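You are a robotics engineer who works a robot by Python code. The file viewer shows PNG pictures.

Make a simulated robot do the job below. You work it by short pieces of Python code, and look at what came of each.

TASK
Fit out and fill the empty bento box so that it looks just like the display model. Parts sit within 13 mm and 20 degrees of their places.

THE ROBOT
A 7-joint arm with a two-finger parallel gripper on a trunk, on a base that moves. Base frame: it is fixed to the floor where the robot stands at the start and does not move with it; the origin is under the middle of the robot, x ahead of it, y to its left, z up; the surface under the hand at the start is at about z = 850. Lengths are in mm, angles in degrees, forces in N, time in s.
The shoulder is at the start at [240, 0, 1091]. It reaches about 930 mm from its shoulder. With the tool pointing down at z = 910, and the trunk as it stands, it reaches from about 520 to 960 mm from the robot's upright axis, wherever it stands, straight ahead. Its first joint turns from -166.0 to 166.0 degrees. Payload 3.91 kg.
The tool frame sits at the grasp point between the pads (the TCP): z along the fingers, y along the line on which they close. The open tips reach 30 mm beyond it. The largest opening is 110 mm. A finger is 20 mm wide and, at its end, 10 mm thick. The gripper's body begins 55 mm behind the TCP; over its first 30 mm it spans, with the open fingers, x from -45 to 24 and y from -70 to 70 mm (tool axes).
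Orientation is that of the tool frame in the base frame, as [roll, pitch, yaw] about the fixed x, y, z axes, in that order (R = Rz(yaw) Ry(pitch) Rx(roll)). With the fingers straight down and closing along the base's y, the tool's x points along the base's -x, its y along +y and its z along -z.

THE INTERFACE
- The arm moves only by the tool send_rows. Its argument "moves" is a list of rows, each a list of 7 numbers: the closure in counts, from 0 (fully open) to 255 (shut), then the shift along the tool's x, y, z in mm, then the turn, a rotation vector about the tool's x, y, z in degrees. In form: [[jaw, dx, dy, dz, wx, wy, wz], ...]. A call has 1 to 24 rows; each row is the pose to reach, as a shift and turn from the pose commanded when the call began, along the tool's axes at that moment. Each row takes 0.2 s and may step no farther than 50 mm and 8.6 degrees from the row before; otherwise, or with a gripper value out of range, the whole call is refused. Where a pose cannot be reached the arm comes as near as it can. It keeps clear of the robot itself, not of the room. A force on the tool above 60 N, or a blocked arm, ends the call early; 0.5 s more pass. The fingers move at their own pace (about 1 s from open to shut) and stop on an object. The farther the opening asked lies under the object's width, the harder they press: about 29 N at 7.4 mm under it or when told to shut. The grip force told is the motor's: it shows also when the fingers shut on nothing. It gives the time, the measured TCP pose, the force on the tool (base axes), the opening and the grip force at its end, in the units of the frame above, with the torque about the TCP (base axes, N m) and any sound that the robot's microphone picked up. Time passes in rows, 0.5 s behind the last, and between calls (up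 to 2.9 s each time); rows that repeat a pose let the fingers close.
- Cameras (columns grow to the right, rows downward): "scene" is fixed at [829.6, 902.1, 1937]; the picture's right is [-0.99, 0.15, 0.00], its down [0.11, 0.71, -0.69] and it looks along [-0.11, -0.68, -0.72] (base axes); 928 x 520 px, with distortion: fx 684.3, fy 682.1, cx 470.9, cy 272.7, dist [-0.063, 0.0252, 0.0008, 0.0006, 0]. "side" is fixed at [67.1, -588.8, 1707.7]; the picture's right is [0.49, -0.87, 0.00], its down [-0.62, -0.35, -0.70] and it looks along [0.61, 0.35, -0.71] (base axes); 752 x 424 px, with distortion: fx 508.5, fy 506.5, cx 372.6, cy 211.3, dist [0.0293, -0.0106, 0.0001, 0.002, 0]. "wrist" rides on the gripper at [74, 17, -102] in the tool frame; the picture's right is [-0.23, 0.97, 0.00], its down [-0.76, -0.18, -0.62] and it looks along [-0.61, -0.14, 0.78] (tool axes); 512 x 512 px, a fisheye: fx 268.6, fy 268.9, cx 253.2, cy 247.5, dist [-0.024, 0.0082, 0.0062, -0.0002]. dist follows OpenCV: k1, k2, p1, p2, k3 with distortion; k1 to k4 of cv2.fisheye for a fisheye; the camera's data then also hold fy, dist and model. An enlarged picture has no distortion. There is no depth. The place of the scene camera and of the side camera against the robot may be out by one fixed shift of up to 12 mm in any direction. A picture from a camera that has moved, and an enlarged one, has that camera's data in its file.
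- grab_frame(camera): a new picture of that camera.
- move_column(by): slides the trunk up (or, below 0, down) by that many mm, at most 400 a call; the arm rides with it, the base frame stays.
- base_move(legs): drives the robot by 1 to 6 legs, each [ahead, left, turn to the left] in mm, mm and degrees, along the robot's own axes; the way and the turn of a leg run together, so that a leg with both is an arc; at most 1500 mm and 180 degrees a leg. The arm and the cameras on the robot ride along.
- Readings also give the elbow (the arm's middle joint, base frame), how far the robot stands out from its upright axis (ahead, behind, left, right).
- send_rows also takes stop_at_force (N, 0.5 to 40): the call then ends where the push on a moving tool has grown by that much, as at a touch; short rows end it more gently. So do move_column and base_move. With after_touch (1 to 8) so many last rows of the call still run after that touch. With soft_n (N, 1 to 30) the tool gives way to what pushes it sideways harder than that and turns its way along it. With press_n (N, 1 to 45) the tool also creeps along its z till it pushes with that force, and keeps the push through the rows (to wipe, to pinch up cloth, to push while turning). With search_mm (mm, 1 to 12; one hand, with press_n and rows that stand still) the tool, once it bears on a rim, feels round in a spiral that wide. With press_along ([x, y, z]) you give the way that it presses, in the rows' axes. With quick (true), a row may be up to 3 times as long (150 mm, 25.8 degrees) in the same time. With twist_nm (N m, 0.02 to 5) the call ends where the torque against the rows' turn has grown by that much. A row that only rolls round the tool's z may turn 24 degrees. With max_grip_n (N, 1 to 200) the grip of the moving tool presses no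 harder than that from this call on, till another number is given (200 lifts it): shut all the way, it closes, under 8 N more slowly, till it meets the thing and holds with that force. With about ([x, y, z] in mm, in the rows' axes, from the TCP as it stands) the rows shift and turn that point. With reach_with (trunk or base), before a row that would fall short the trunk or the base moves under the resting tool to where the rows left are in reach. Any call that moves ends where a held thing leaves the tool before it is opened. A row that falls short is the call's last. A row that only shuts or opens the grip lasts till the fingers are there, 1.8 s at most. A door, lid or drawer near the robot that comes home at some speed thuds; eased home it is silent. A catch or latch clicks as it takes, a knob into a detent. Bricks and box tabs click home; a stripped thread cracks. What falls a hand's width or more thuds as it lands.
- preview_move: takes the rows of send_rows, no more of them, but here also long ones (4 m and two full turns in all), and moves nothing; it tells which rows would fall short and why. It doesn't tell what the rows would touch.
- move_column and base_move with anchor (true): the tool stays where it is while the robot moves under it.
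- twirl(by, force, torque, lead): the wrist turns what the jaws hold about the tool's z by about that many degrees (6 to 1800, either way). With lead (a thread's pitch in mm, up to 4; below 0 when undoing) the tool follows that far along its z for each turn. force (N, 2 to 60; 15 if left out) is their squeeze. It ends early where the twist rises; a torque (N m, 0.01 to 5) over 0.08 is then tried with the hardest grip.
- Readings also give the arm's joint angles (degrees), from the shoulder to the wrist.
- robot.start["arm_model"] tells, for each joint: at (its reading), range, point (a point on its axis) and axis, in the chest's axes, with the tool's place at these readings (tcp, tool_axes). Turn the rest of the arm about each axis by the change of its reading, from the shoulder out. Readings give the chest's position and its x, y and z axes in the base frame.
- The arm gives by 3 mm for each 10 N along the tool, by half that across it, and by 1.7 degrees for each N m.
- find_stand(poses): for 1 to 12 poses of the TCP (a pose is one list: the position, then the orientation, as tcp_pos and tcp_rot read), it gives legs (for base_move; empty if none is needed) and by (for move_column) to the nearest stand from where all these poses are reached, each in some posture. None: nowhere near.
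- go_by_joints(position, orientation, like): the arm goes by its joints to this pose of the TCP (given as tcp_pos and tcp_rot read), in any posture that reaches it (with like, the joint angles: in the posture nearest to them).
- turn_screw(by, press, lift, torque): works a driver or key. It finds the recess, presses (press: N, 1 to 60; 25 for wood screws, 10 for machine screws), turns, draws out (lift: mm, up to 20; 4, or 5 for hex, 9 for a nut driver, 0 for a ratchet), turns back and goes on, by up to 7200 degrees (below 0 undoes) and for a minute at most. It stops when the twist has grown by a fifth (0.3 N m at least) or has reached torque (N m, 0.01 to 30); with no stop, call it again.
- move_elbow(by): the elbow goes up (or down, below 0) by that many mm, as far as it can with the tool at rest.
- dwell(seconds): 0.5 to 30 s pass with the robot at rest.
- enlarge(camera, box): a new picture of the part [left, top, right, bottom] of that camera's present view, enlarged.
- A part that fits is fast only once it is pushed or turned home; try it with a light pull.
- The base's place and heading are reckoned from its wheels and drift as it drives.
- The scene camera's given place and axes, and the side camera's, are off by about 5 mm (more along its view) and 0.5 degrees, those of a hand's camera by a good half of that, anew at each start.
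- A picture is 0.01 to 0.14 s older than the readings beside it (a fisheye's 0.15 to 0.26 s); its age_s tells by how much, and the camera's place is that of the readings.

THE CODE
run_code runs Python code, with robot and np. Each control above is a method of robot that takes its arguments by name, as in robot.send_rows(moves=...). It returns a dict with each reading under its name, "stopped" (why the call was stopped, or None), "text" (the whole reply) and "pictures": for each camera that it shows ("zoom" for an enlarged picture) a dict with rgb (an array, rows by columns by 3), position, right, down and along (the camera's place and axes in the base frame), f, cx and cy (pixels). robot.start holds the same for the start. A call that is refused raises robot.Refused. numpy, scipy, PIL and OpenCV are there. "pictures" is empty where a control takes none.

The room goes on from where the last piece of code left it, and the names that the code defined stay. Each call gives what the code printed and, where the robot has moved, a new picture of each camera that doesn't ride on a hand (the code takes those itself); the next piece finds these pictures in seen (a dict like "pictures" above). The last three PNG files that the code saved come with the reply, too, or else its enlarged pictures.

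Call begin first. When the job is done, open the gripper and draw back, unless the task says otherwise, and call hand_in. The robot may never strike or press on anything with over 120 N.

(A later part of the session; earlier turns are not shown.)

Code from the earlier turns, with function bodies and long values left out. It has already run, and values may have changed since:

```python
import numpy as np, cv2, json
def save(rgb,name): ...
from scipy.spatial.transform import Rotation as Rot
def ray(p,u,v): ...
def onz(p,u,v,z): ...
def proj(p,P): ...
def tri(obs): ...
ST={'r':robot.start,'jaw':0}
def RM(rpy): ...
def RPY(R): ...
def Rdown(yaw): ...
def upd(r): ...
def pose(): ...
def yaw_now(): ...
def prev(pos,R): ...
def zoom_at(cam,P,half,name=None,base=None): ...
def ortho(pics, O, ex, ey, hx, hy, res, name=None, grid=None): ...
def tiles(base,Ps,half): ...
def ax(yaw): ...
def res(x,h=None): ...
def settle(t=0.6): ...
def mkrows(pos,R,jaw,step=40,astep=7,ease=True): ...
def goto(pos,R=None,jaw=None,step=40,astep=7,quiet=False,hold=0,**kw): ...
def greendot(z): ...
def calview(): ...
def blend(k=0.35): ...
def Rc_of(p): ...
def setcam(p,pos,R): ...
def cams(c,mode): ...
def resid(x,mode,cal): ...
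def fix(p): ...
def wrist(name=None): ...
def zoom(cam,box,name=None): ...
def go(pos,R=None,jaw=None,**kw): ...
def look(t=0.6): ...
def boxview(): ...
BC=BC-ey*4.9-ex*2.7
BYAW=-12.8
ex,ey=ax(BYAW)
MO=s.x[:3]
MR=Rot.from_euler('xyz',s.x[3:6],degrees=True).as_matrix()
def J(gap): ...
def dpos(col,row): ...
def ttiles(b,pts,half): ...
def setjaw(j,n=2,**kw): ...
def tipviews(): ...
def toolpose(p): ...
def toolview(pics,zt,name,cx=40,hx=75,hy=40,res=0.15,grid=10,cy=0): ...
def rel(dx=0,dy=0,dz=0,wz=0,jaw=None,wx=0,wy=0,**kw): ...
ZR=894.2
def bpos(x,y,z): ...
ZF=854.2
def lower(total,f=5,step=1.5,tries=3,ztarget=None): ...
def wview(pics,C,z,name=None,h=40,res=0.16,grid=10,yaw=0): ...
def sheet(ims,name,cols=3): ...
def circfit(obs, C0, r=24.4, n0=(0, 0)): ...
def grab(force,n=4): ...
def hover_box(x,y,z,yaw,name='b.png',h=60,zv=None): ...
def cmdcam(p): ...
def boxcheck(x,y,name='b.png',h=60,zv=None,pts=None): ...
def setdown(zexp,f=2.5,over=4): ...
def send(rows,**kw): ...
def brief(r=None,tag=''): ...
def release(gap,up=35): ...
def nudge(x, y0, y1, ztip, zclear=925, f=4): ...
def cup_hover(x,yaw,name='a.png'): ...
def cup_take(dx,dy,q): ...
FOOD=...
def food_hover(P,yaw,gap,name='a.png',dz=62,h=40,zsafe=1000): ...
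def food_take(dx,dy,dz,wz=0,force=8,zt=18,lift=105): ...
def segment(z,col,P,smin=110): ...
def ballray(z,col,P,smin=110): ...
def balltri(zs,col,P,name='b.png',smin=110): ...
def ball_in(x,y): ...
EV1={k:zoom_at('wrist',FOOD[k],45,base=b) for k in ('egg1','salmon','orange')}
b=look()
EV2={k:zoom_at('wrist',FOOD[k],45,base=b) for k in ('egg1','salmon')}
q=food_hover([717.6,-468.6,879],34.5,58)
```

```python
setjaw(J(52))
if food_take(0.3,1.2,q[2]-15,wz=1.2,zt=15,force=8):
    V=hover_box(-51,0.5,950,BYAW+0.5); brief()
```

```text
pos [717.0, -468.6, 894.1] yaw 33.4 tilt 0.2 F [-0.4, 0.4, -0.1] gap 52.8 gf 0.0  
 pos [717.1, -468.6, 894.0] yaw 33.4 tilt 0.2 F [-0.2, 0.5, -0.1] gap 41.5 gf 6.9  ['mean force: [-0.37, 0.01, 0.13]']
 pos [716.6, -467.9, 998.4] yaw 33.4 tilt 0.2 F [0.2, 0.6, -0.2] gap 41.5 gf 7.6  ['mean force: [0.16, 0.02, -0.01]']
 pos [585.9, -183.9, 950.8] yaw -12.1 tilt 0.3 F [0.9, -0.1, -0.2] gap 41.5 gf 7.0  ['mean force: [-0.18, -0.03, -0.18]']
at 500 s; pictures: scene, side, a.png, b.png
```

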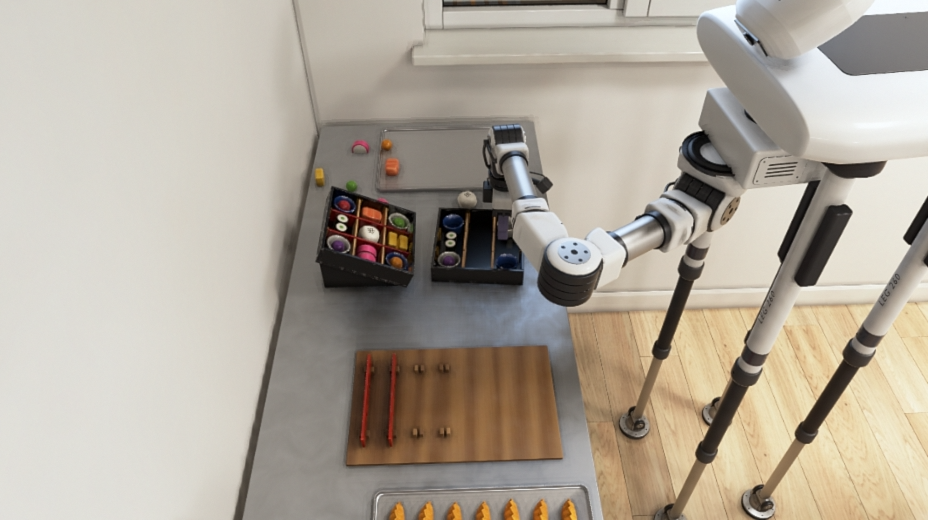

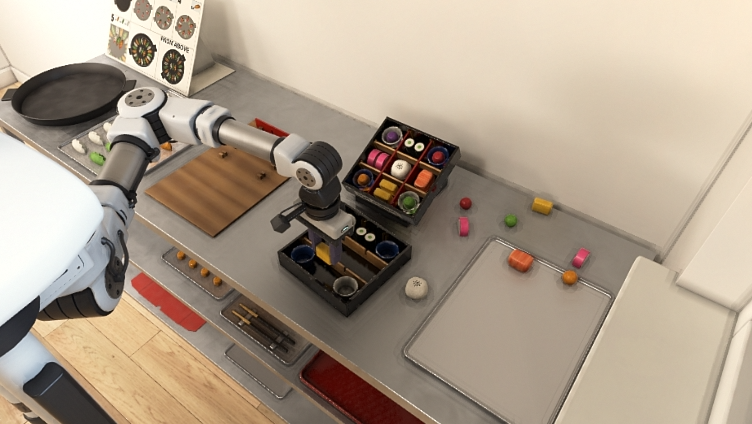

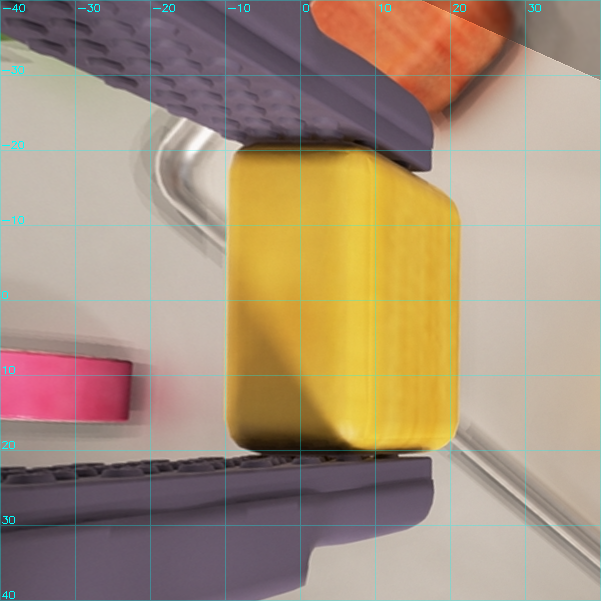

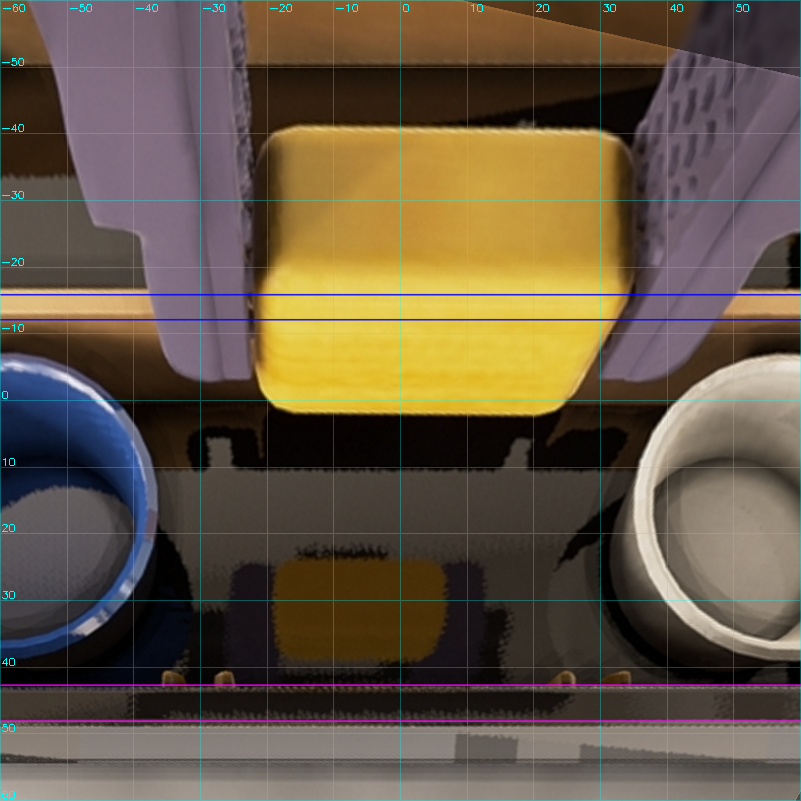

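```python
r=setdown(895.5)
if abs(pose()[0][2]-895.5)<3.5:
    release(48,up=50)
    rel(dz=-55,jaw=J(70),quiet=True)
    V=boxcheck(-51,0,'b.png',h=45,zv=ZF+26,pts=[bpos(-51,0,ZF+30)])
def ps(P,yaw): return [float(v) for v in P]+[float(v) for v in RPY(Rdown(yaw))]
print(robot.find_stand(poses=[ps([996,-515,890],80),ps([888,-632,890],0),ps([820,-622,895],0),ps(bpos(-76,0,895),-12),ps(bpos(-63,63,914),78),ps(bpos(-63,-63,914),78)])['text'])
print(robot.find_stand(poses=[ps([996,-515,890],80),ps([996,-515,1000],80)])['text'])
print(robot.find_stand(poses=[ps([888,-632,890],0),ps([888,-632,1000],0),ps(bpos(0,70,895),-12),ps(bpos(-63,63,914),78)])['text'])
```

```text
REBASED pos [588.0, -184.1, 895.8] yaw -12.1 tilt 0.3 F [0.3, 0.7, 1.2] gap 41.5 gf 7.6 STOP stopped in row 10: the force on the tool changed by as much as was ask 
setdown z 895.8 expected 895.5 [0.75, 0.09, 1.71] True
 pos [587.9, -184.1, 895.8] yaw -12.1 tilt 0.3 F [0.6, -0.6, 0.1] gap 47.6 gf 0.2  ['mean force: [-0.28, 0.26, 0.37]']
legs: None
by: None
legs: None
by: None
legs: [[75.0, -225.0, 0.0], [0.0, 0.0, -15.0]]
by: 0.0
at 512 s; pictures: scene, side, b.png
```

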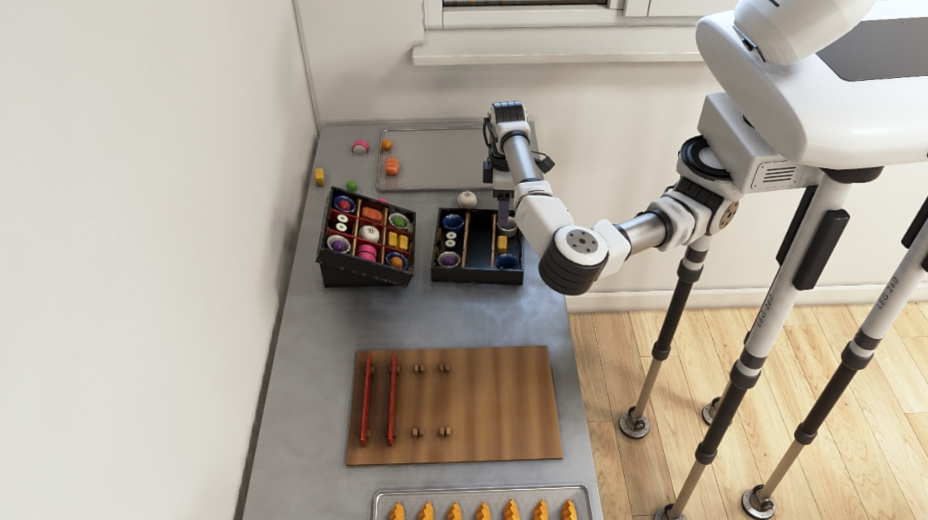

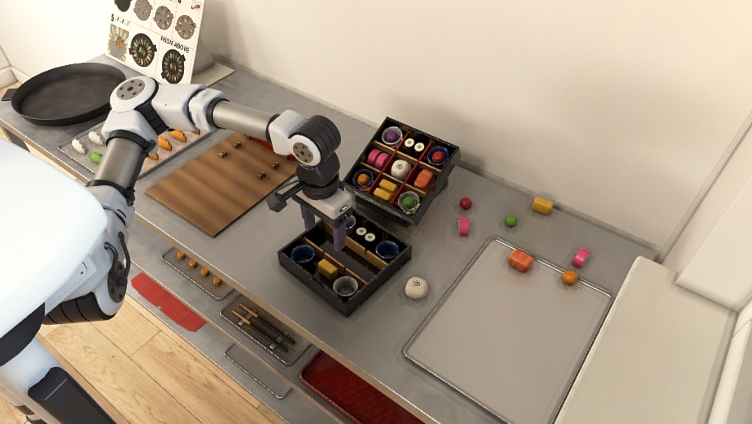

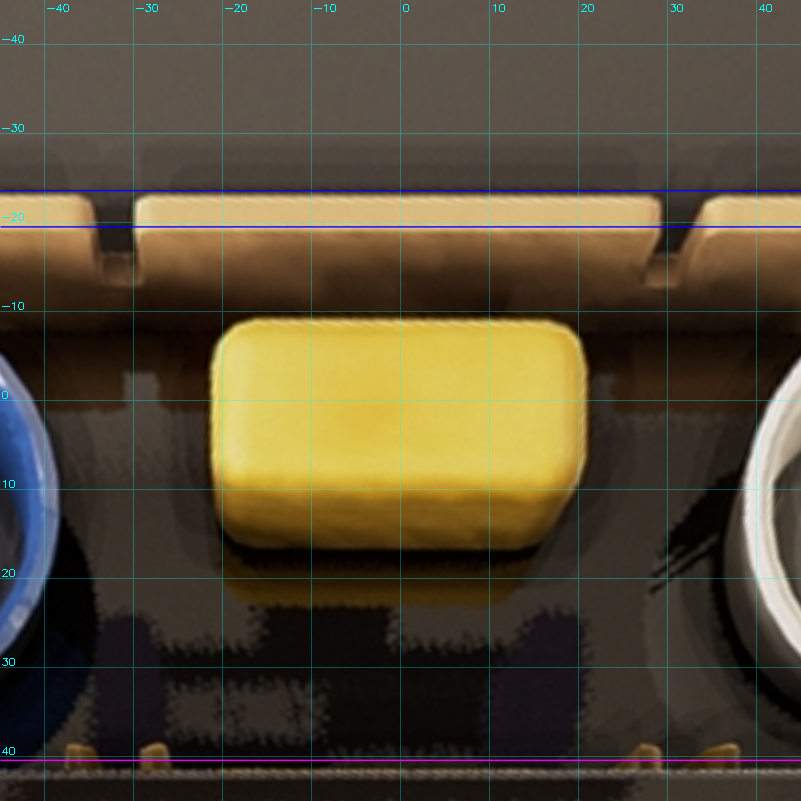

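```python
go([610,30,1060],0,jaw=0)
r=upd(robot.base_move(legs=[[70,-200,0],[0,0,-15]])); print(r['text'])
settle(1.0); ST['cmd']=pose(); brief()
b=wrist('a.png')
```

```text
pos [612.0, 30.4, 1058.9] yaw -0.4 tilt 0.1 F [-0.5, 0.2, 0.5] gap 109.3 gf 0.0  
clock: 516.6
tcp_pos: [665.9, -321.9, 1059.2]
tcp_rot: [-180.0, -0.1, 164.5]
force: [0.4, -0.8, 0.3]
torque: [0.02, -0.01, -0.01]
finger_gap: 109.3
grip_force: 0.1
joint angles: [-69.2, 103.2, 71.3, 123.5, 68.6, 97.7, 122.4]
elbow: [530.7, 6.9, 1205.4]
trunk travel left (down, up): [-625.0, 57.0]
robot x, y, heading: [67.2, -190.3, -14.9]
stands out: [661.0, 340.0, 381.0, 340.0]
chest position: [202.9, -228.9, 1110.7]
chest axes: [[0.9659, -0.2588, -0.0001], [0.2588, 0.9659, 0.0011], [-0.0002, -0.0011, 1.0]]
 pos [666.7, -320.9, 1059.8] yaw -15.4 tilt 0.2 F [-0.1, 0.1, -0.6] gap 109.3 gf 0.0  ['mean force: [0.07, -0.25, -0.05]']
at 518 s; pictures: scene, side, a.png
```

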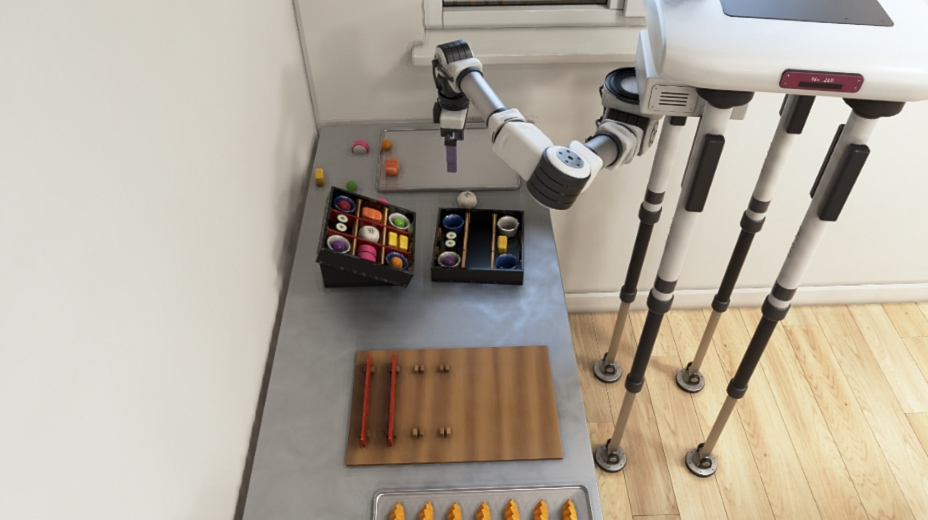

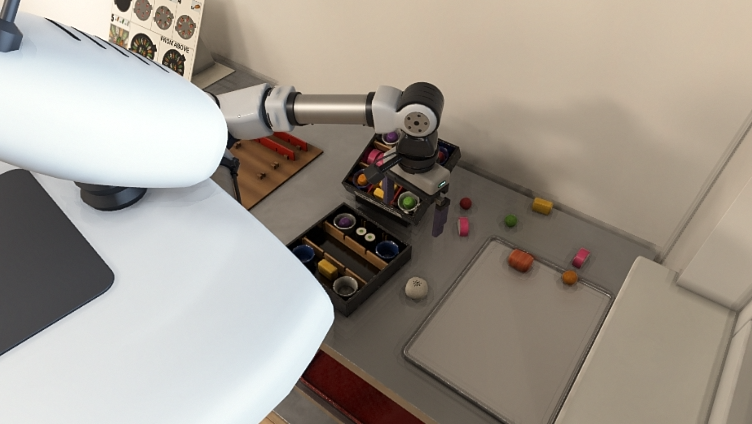

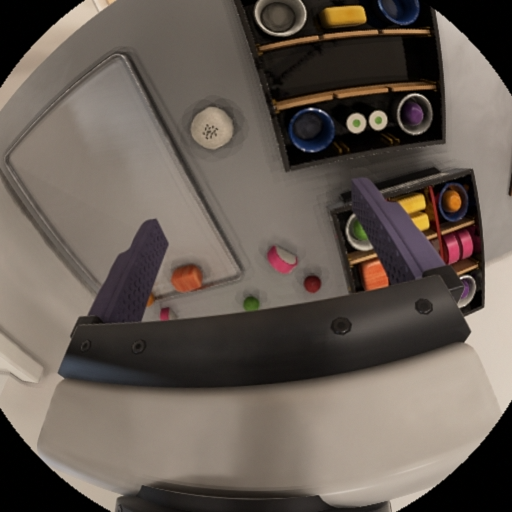

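```python
def prevj(P,R):
    if np.isscalar(R): R=Rdown(R)
    p0,R0=ST['cmd']; mid=np.array([P[0],P[1],max(P[2],1000)])
    rows=[]
    for t in np.linspace(0.125,1,8):
        w=np.degrees(Rot.from_matrix(R0.T@R).as_rotvec())*t; rows.append([ST['jaw']]+list(R0.T@(mid-p0)*t)+list(w))
    for t in np.linspace(0.25,1,4): rows.append([ST['jaw']]+list(R0.T@(mid+(np.array(P)-mid)*t-p0))+list(w))
    return robot.preview_move(moves=[[float(v) for v in r] for r in rows])['text']
for n,P,y in [('egg slot',bpos(-76,0,895),-12),('cup FR',bpos(-63,-63,914),78),('cup FL',bpos(-63,63,914),78),('kama',bpos(0,70,895),-12),('kama2',[888,-632,890],80),('orange',[820,-622,893],0),('green',[918,-465,888],0),('red',[918,-355,888],0),('egg2',[996,-515,890],0),('egg2 tilt',[996,-515,890],Rot.from_euler('y',-15,degrees=True).as_matrix()@Rdown(0))]:
    print(n,':',prevj(P,y))
go(bpos(10,0,1050),BYAW+0.5)
b=look(); V=[b]+tiles(b,[bpos(a*55,c*55,ZR) for a in(-1,1) for c in (-1,1)],65)
ortho(V,BC,-ey,-ex,110,110,0.22,'a.png',grid=20)
```

```text
egg slot : every row is in reach
cup FR : would fall short: row 9, 10, 11, 12 (row 9: joint 4 at its end (1 is at the shoulder); short by 6.0 mm and 0.0 degrees; the last pose is in reach with the trunk moved by -100.0 mm; with reach_with the robot looks for a place from which the rows are in reach)
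cup FL : every row is in reach
kama : every row is in reach
kama2 : every row is in reach
orange : every row is in reach
green : every row is in reach
red : every row is in reach
egg2 : would fall short: row 8, 9, 10, 11, 12 (row 8: the arm is stretched; short by 27.0 mm and 1.0 degrees; no clear posture reaches the last pose from here; it does with the base 100.0 mm ahead and 0.0 to the left; it does with the tool turned by [0.0, -30.0, 0.0] degrees about the base axes; with reach_with the robot looks for a place from which the rows are in reach)
egg2 tilt : every row is in reach
 pos [646.0, -196.9, 1051.0] yaw -12.1 tilt 0.1 F [0.5, -0.8, 0.5] gap 109.3 gf 0.0
at 520 s; pictures: scene, side, a.png
```

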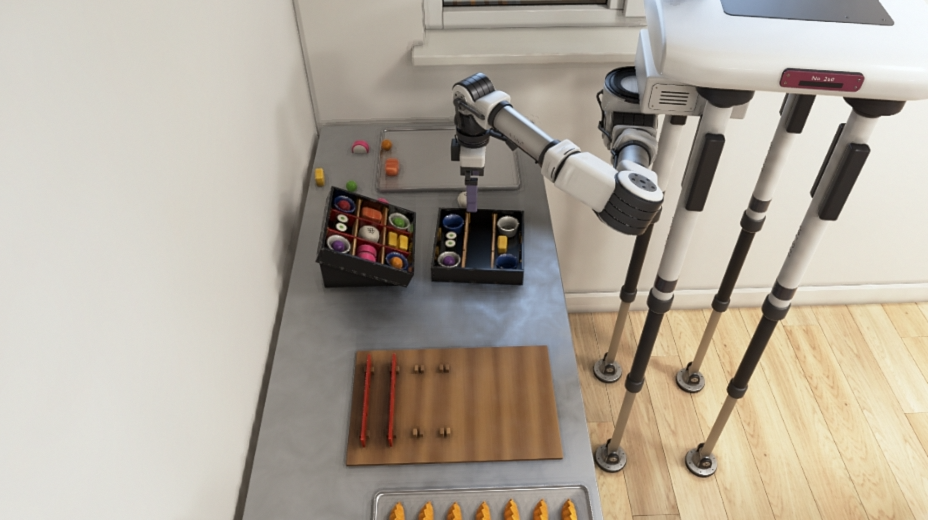

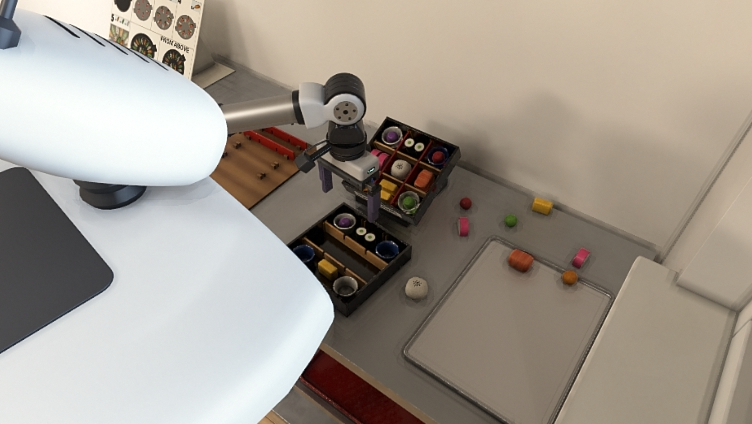

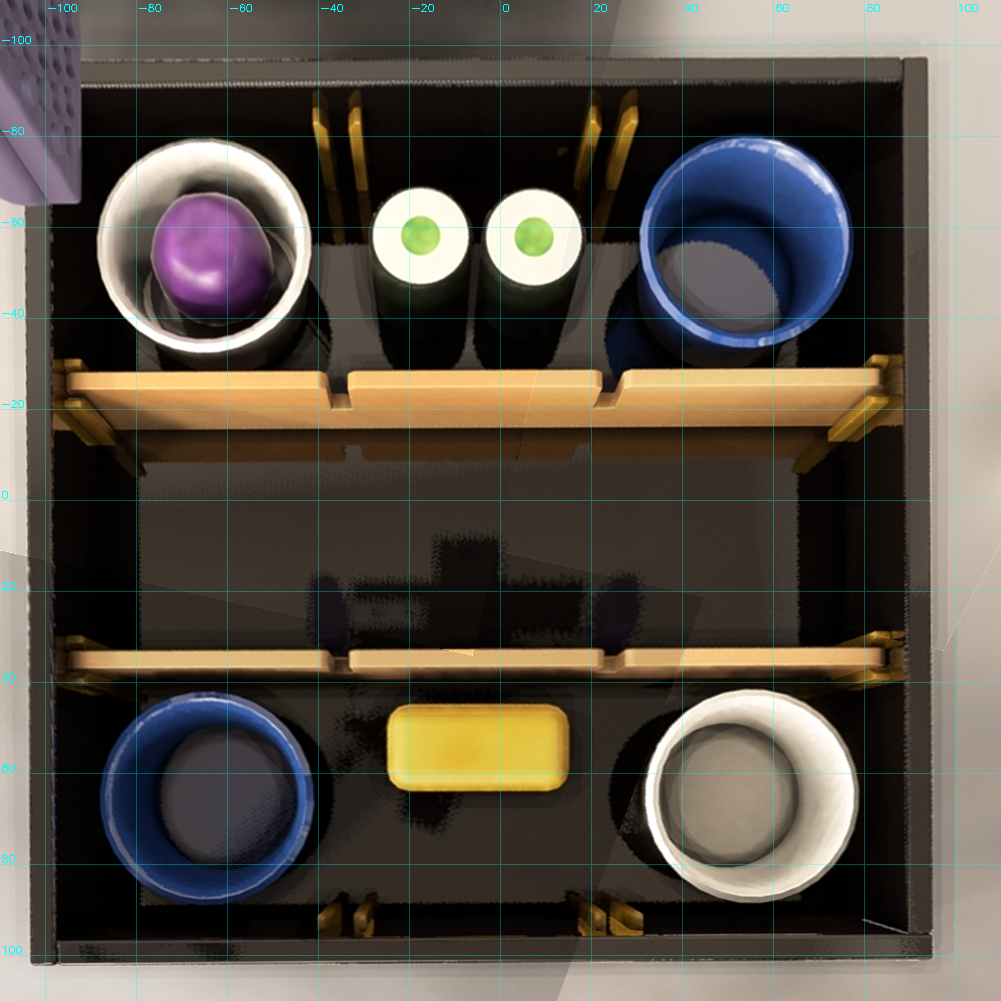

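```python
BC=BC+ey*4.6-ex*2.2; BYAW=-12.5; ex,ey=ax(BYAW)
SH=ey*4.6-ex*2.2+np.array([0,1.3,0])*0
FOOD['kama1']=np.array([846,-378,876.]); FOOD['red']=np.array([917,-352,862.]); FOOD['green']=np.array([918,-461,862.]); FOOD['egg2']=np.array([995,-510,874.]); FOOD['kama2']=np.array([887,-627,876.]); FOOD['orange']=np.array([820,-618,867.]); FOOD['salmon']=np.array([808,-516,880.])
KS=('kama1','red','green','egg2','kama2','orange','salmon')
go([760,-400,1050],0,quiet=True)
go([880,-470,1050],0); b1=look(); save(b1['rgb'],'b.png'); FV1={k:zoom_at('wrist',FOOD[k],40,base=b1) for k in KS}; print(b1['position'])
go([870,-520,1050],95); b2=look(); save(b2['rgb'],'c.png'); FV2={k:zoom_at('wrist',FOOD[k],40,base=b2) for k in KS}; print(b2['position'])
ims=[wview(V[k],FOOD[k],FOOD[k][2],res=0.25,h=35) for V in (FV1,FV2) for k in KS[:4]]+[wview(V[k],FOOD[k],FOOD[k][2],res=0.25,h=35) for V in (FV1,FV2) for k in KS[4:6]]
sheet(ims,'a.png',cols=4)
```

```text
pos [878.9, -468.6, 1048.5] yaw -0.4 tilt 0.2 F [0.4, 0.0, 0.5] gap 109.3 gf 0.0  
[ 804.7 -452.8 1145.9]
 pos [870.7, -522.6, 1049.0] yaw 95.3 tilt 0.1 F [-0.4, -0.1, 0.0] gap 109.3 gf 0.0  
[ 860.5 -597.6 1144.8]
at 528 s; pictures: scene, side, b.png, c.png, a.png
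```

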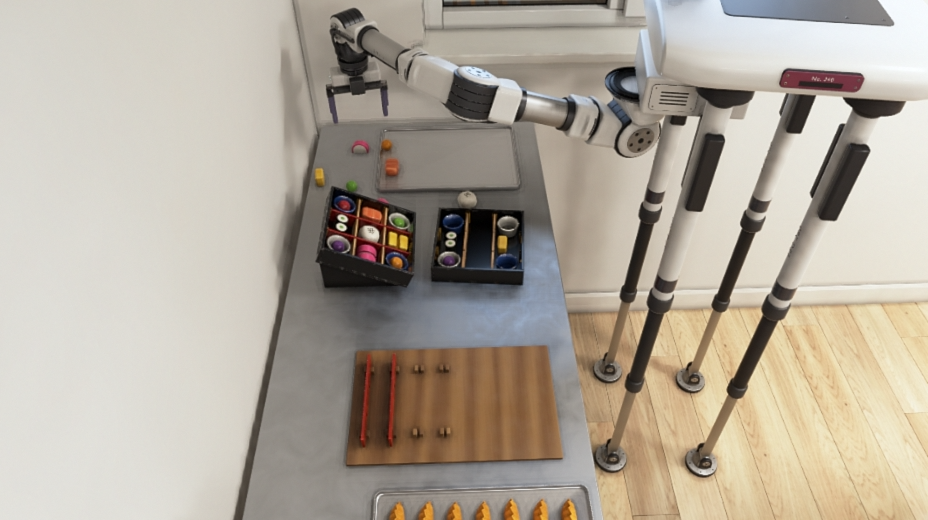

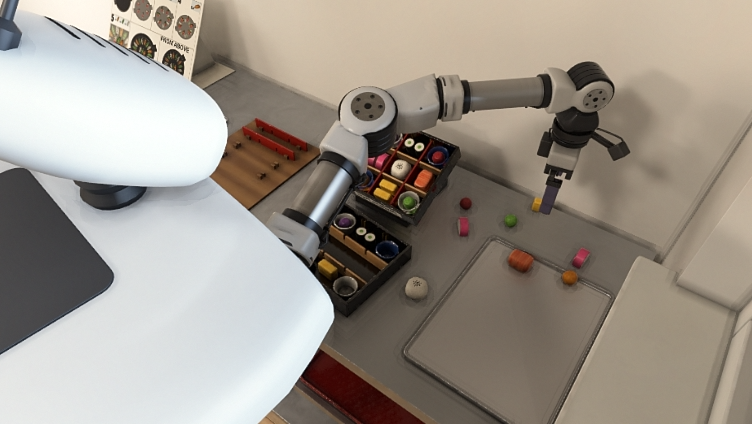

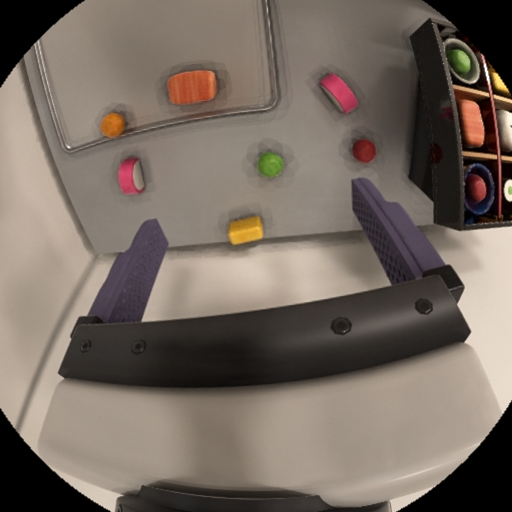

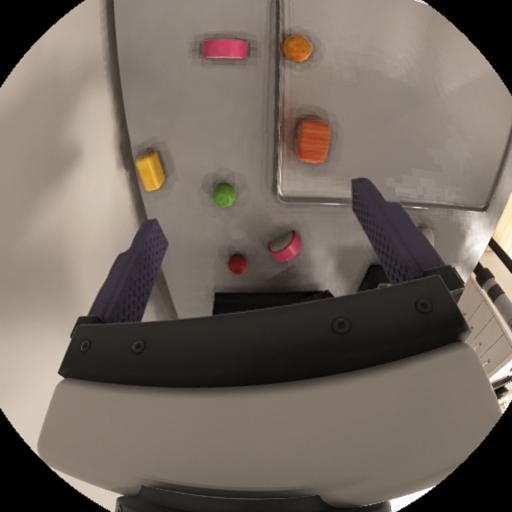

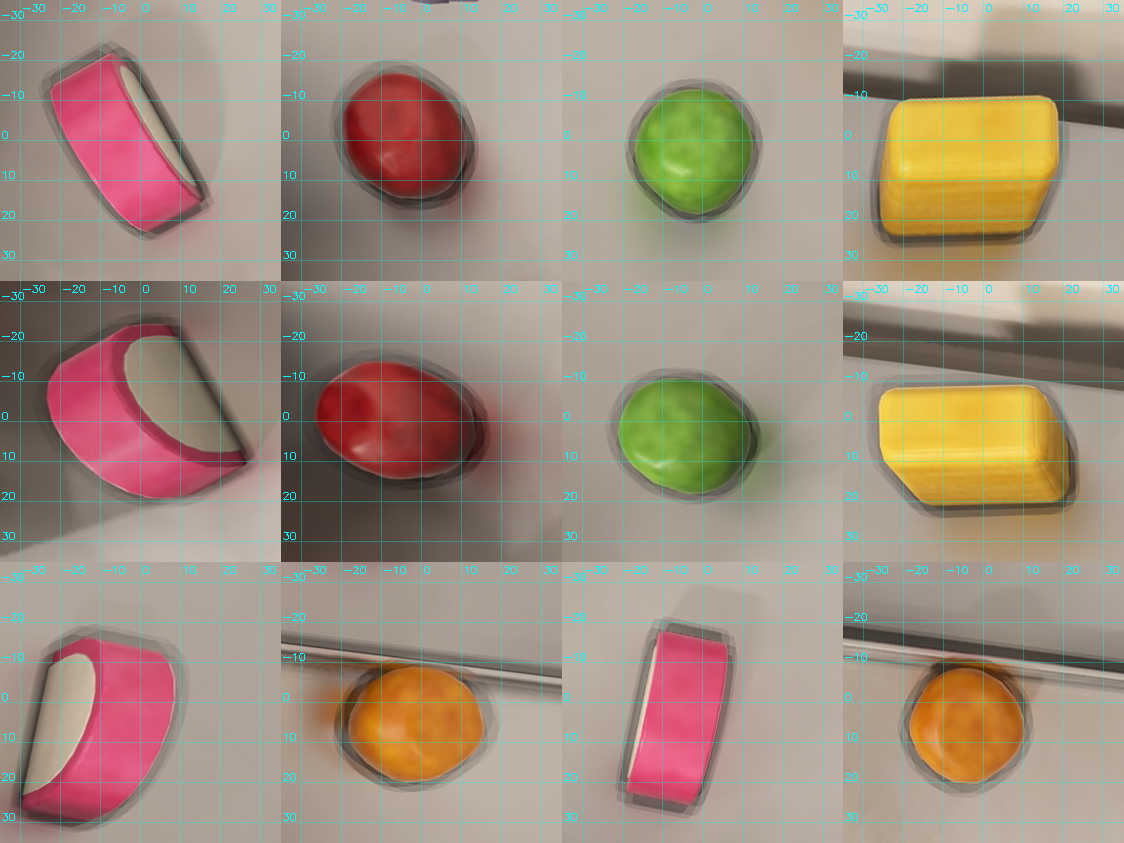

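```python
FOOD['kama1']=np.array([845,-374,876.]); FOOD['red']=np.array([917.5,-347.5,863.]); FOOD['green']=np.array([915,-458.5,863.]); FOOD['egg2']=np.array([994.5,-507,875.]); FOOD['kama2']=np.array([883.5,-621,876.]); FOOD['orange']=np.array([814.5,-614.5,867.])
MO=MO+SH
print({k:MR.T@(FOOD[k]-MO) for k in ('kama1','red')})
go([845,-400,1030],32.5,jaw=J(34),quiet=True)
q=food_hover(FOOD['kama1'],32.5,34)
zoom_at('side',[850,-340,960],60,'c.png')
```

```text
{'kama1': array([ -32.9, -181.5,  -69.9]), 'red': array([  24. , -145.5, -109.9])}
 pos [844.0, -374.4, 936.7] yaw 32.4 tilt 0.2 F [0.1, 0.4, 0.3] gap 34.7 gf 0.1  
in tool [-0.1  0.5 61.3] tool z 937.2715292568956
at 534 s; pictures: scene, side, a.png, c.png
```

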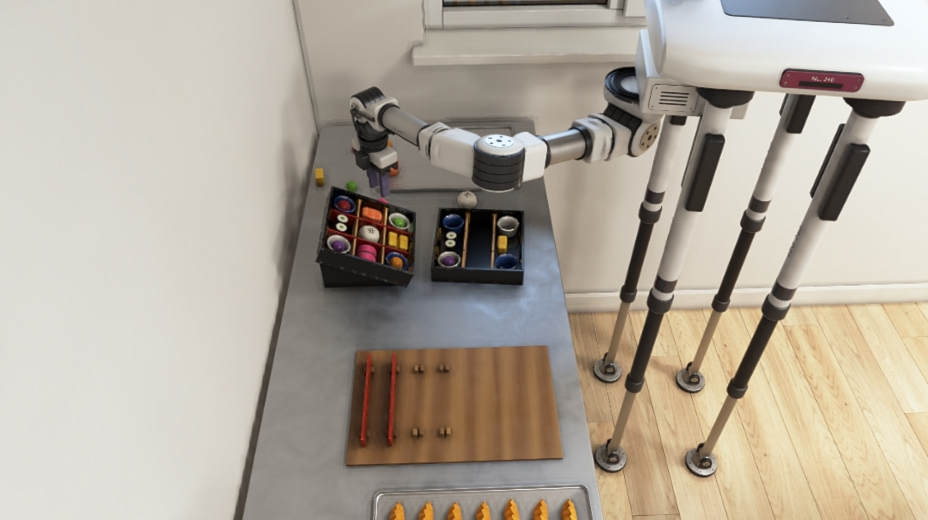

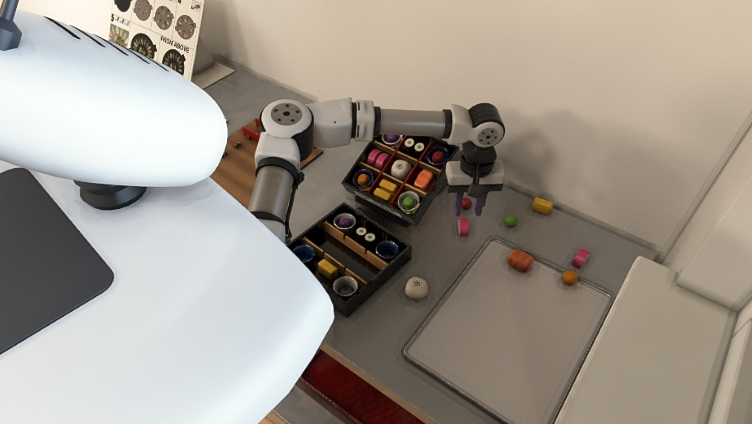

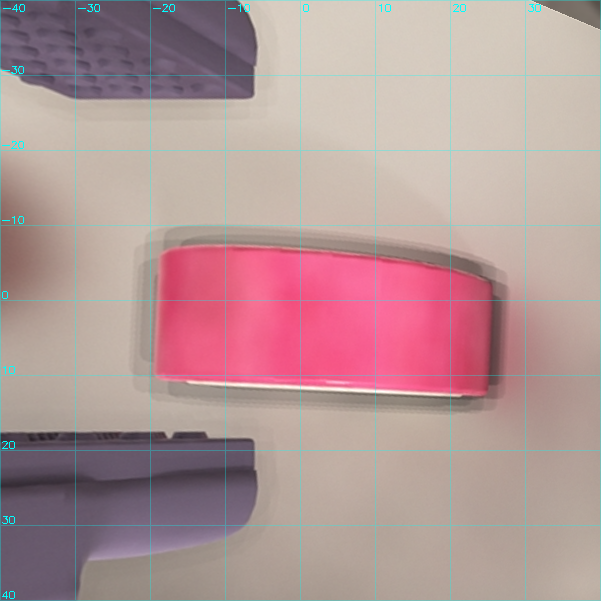

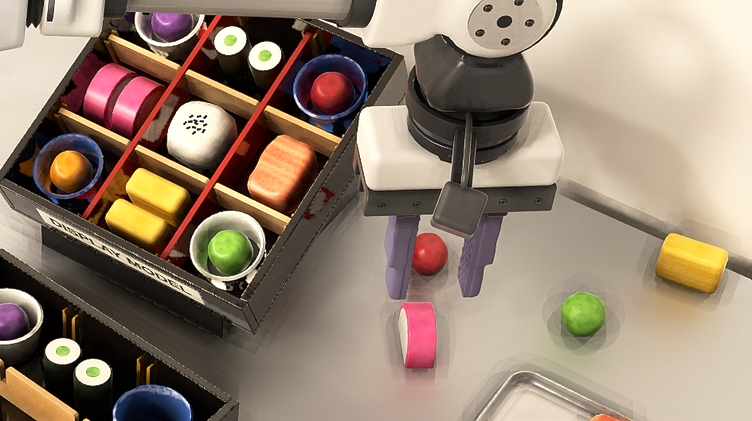

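```python
if food_take(-5.8,2.0,q[2]-15,wz=2.5,zt=15,force=8,lift=125):
    go([740,-330,1020],10,quiet=True)
    V=hover_box(0,70,950,BYAW+0.5); brief()
```

```text
pos [849.2, -369.7, 892.7] yaw 30.2 tilt 0.4 F [-0.5, 0.1, 0.2] gap 34.7 gf 0.0  
 pos [849.2, -369.7, 893.1] yaw 30.2 tilt 0.4 F [0.2, -0.4, -0.8] gap 17.6 gf 7.7  ['mean force: [0.1, -0.15, -0.33]']
 pos [848.4, -370.1, 1016.8] yaw 30.2 tilt 0.4 F [0.1, -0.5, 0.2] gap 17.6 gf 7.9  ['mean force: [-0.22, 0.0, -0.32]']
 pos [652.1, -121.8, 950.8] yaw -11.9 tilt 0.2 F [0.7, -0.3, -0.8] gap 17.6 gf 8.3  ['mean force: [0.08, 0.1, -0.46]']
at 551 s; pictures: scene, side, a.png, b.png
```

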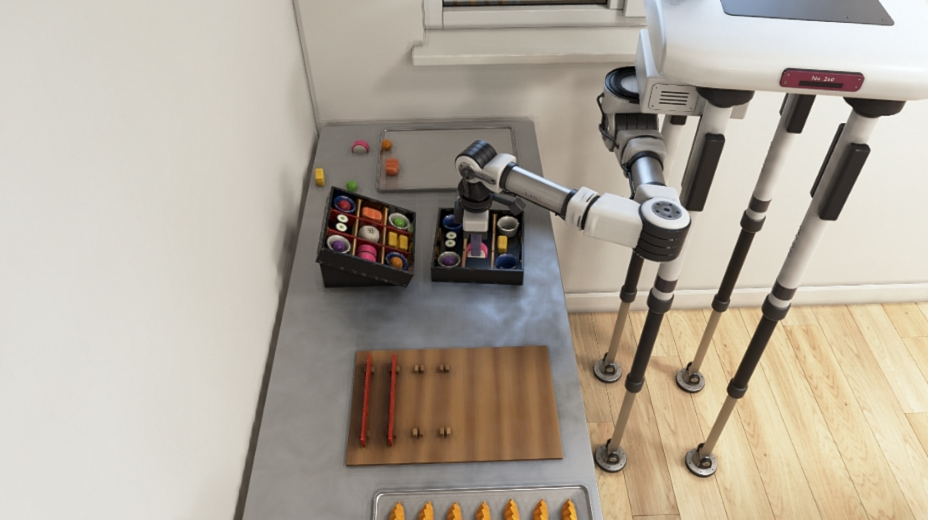

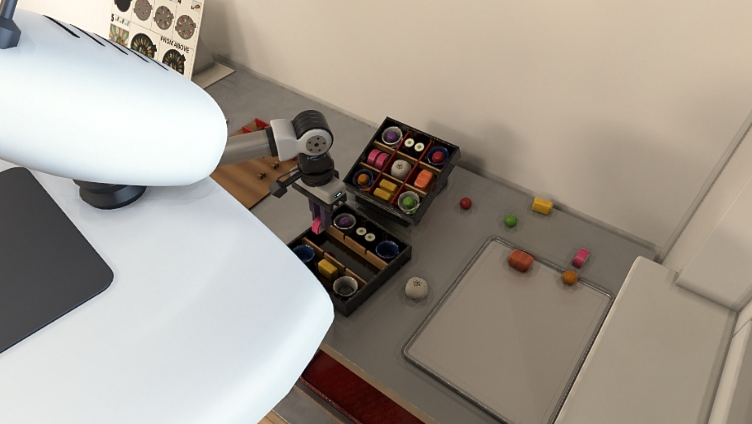

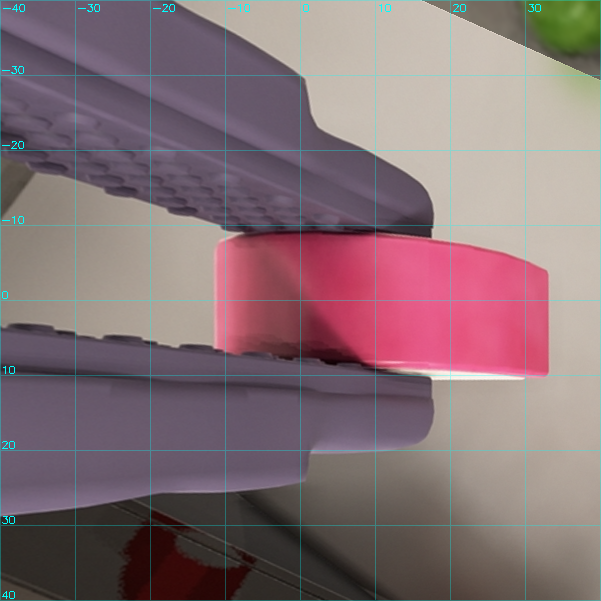

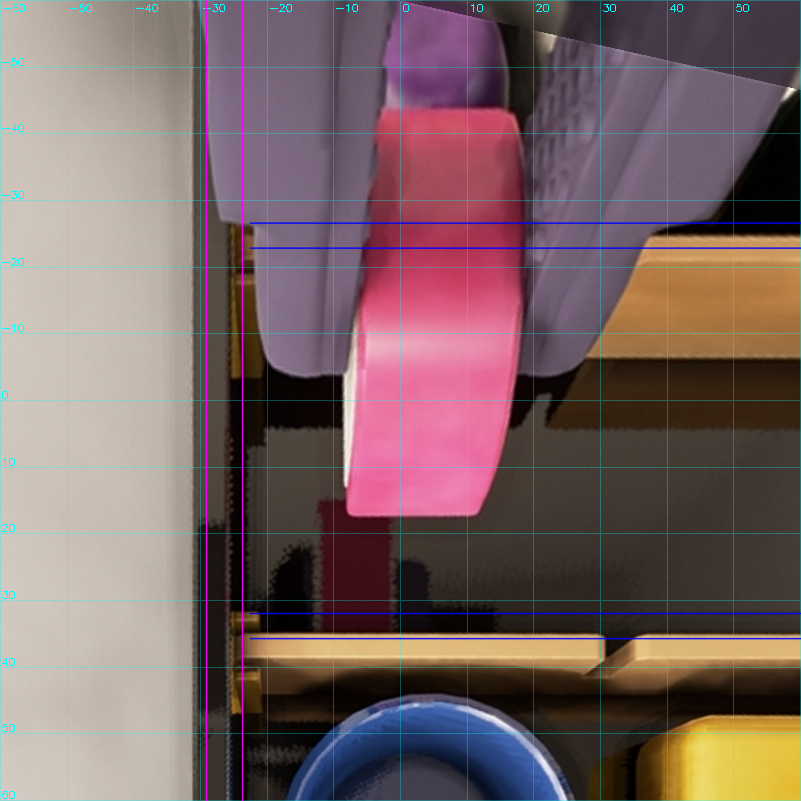

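```python
BC=BC-2.4*ex+1.7*ey
go(bpos(0.4,70.5,950),quiet=True)
r=setdown(898.5)
if abs(pose()[0][2]-898.5)<3:
    release(22.5,up=40)
    nudge(0,47,75.5-9-10.1,ZF+5,zclear=935)
    rel(dz=-20,dy=-30,quiet=True)
    V=boxcheck(0,63,'b.png',h=45,zv=ZF+27,pts=[bpos(0,63,ZF+27)])
```

```text
REBASED pos [647.5, -119.8, 898.8] yaw -11.9 tilt 0.1 F [0.1, 0.5, 0.8] gap 17.6 gf 7.9 STOP stopped in row 14: the force on the tool changed by as much as was ask 
setdown z 898.8 expected 898.5 [-0.14, -0.23, -0.14] True
 pos [647.6, -119.8, 898.8] yaw -11.9 tilt 0.2 F [0.3, 0.0, 0.8] gap 22.5 gf 0.0  ['mean force: [-0.15, 0.06, 0.34]']
 pos [643.9, -133.8, 887.6] yaw -12.0 tilt 0.3 F [-0.6, 1.0, -0.3] gap 0.1 gf 12.4
at 571 s; pictures: scene, side, b.png
```

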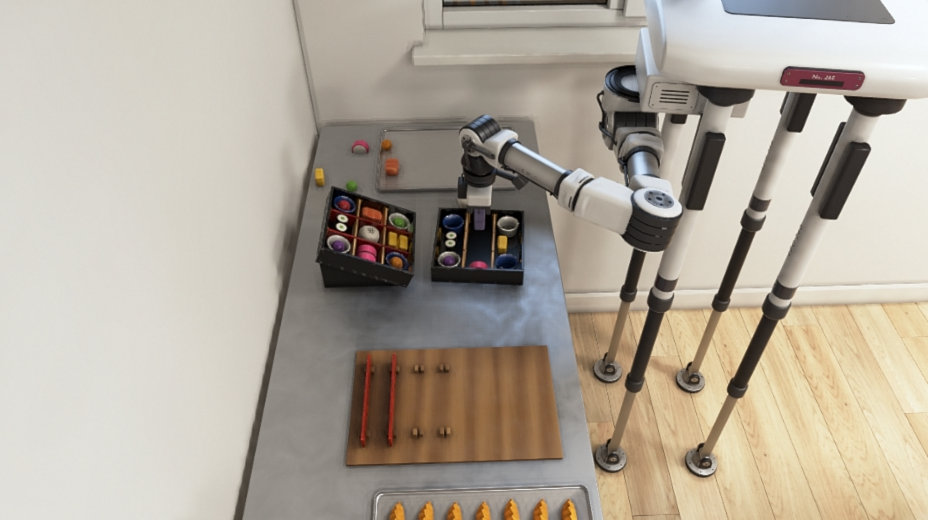

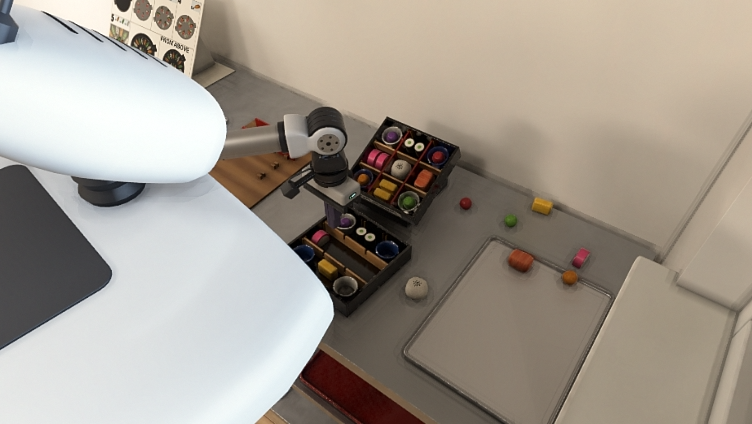

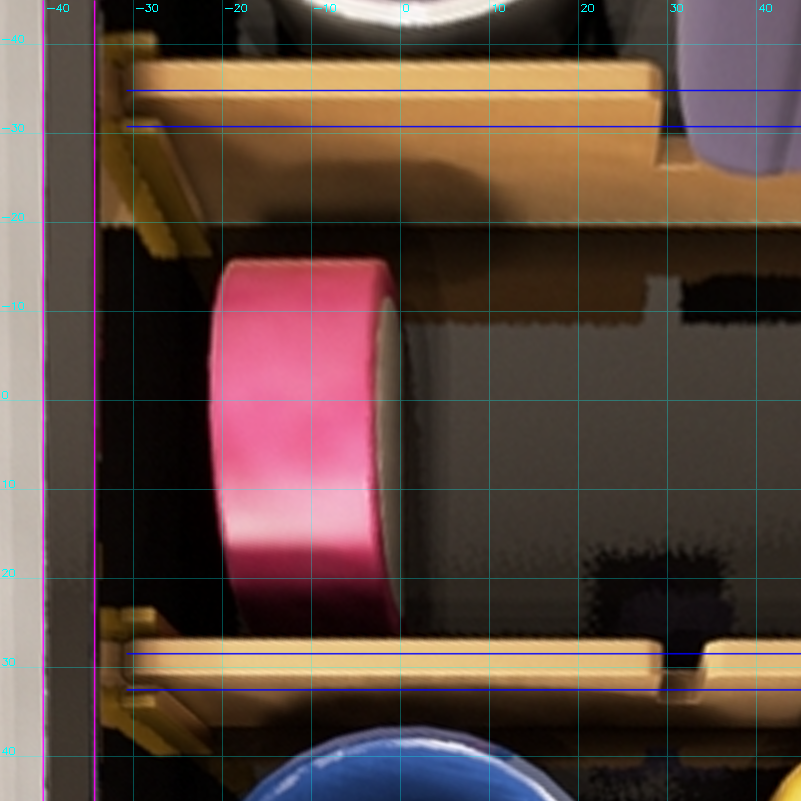

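```python
BC=BC+1.5*ex
rel(dz=-40,quiet=True)
go([740,-380,1030],-12,jaw=J(34),quiet=True)
q=food_hover(FOOD['kama2'],-11.5,34)
```

```text
pos [883.4, -621.5, 936.8] yaw -11.4 tilt 0.1 F [-0.3, 0.2, -0.4] gap 33.9 gf 0.1  
in tool [ 1.1  2.  60.2] tool z 936.209136157556
at 580 s; pictures: scene, side, a.png
```

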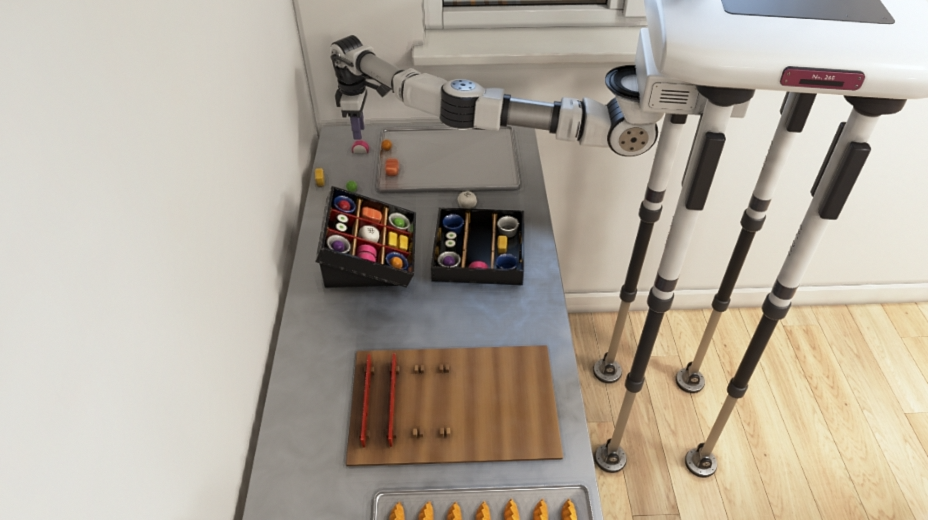

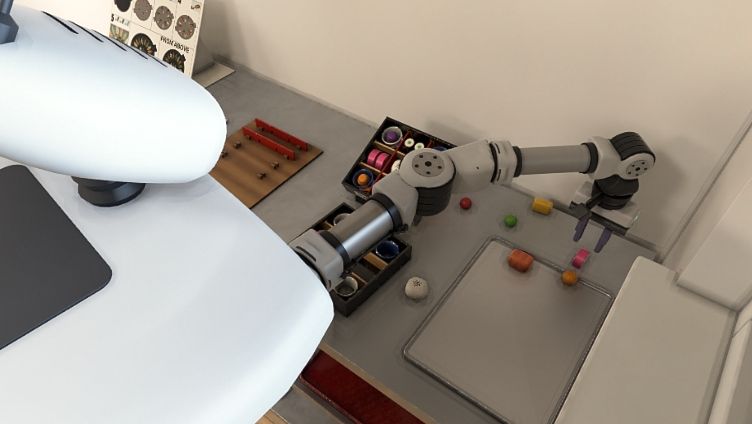

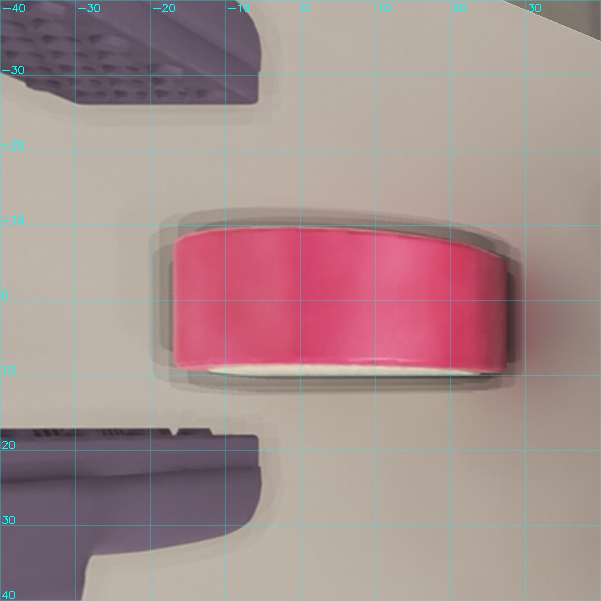

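```python
if food_take(-3.0,-0.75,q[2]-15,wz=0,zt=15,force=8,lift=115):
    go([740,-380,1010],-12,quiet=True,step=30)
    V=hover_box(0,42,950,BYAW+0.5); brief()
```

```text
pos [885.8, -622.6, 891.5] yaw -11.4 tilt 0.1 F [0.0, 0.0, 0.2] gap 33.9 gf 0.1  
 pos [885.8, -622.6, 891.3] yaw -11.4 tilt 0.1 F [-0.1, 0.4, 0.9] gap 17.3 gf 8.1  ['mean force: [-0.53, 0.15, -0.13]']
 pos [886.6, -623.5, 1008.2] yaw -11.4 tilt 0.1 F [-0.3, -0.9, 0.2] gap 17.3 gf 8.4  ['mean force: [0.03, -0.2, -0.2]']
 pos [642.4, -147.8, 950.9] yaw -11.9 tilt 0.2 F [0.1, 0.6, -0.4] gap 17.3 gf 7.8  ['mean force: [0.11, 0.08, -0.3]']
at 597 s; pictures: scene, side, a.png, b.png
```

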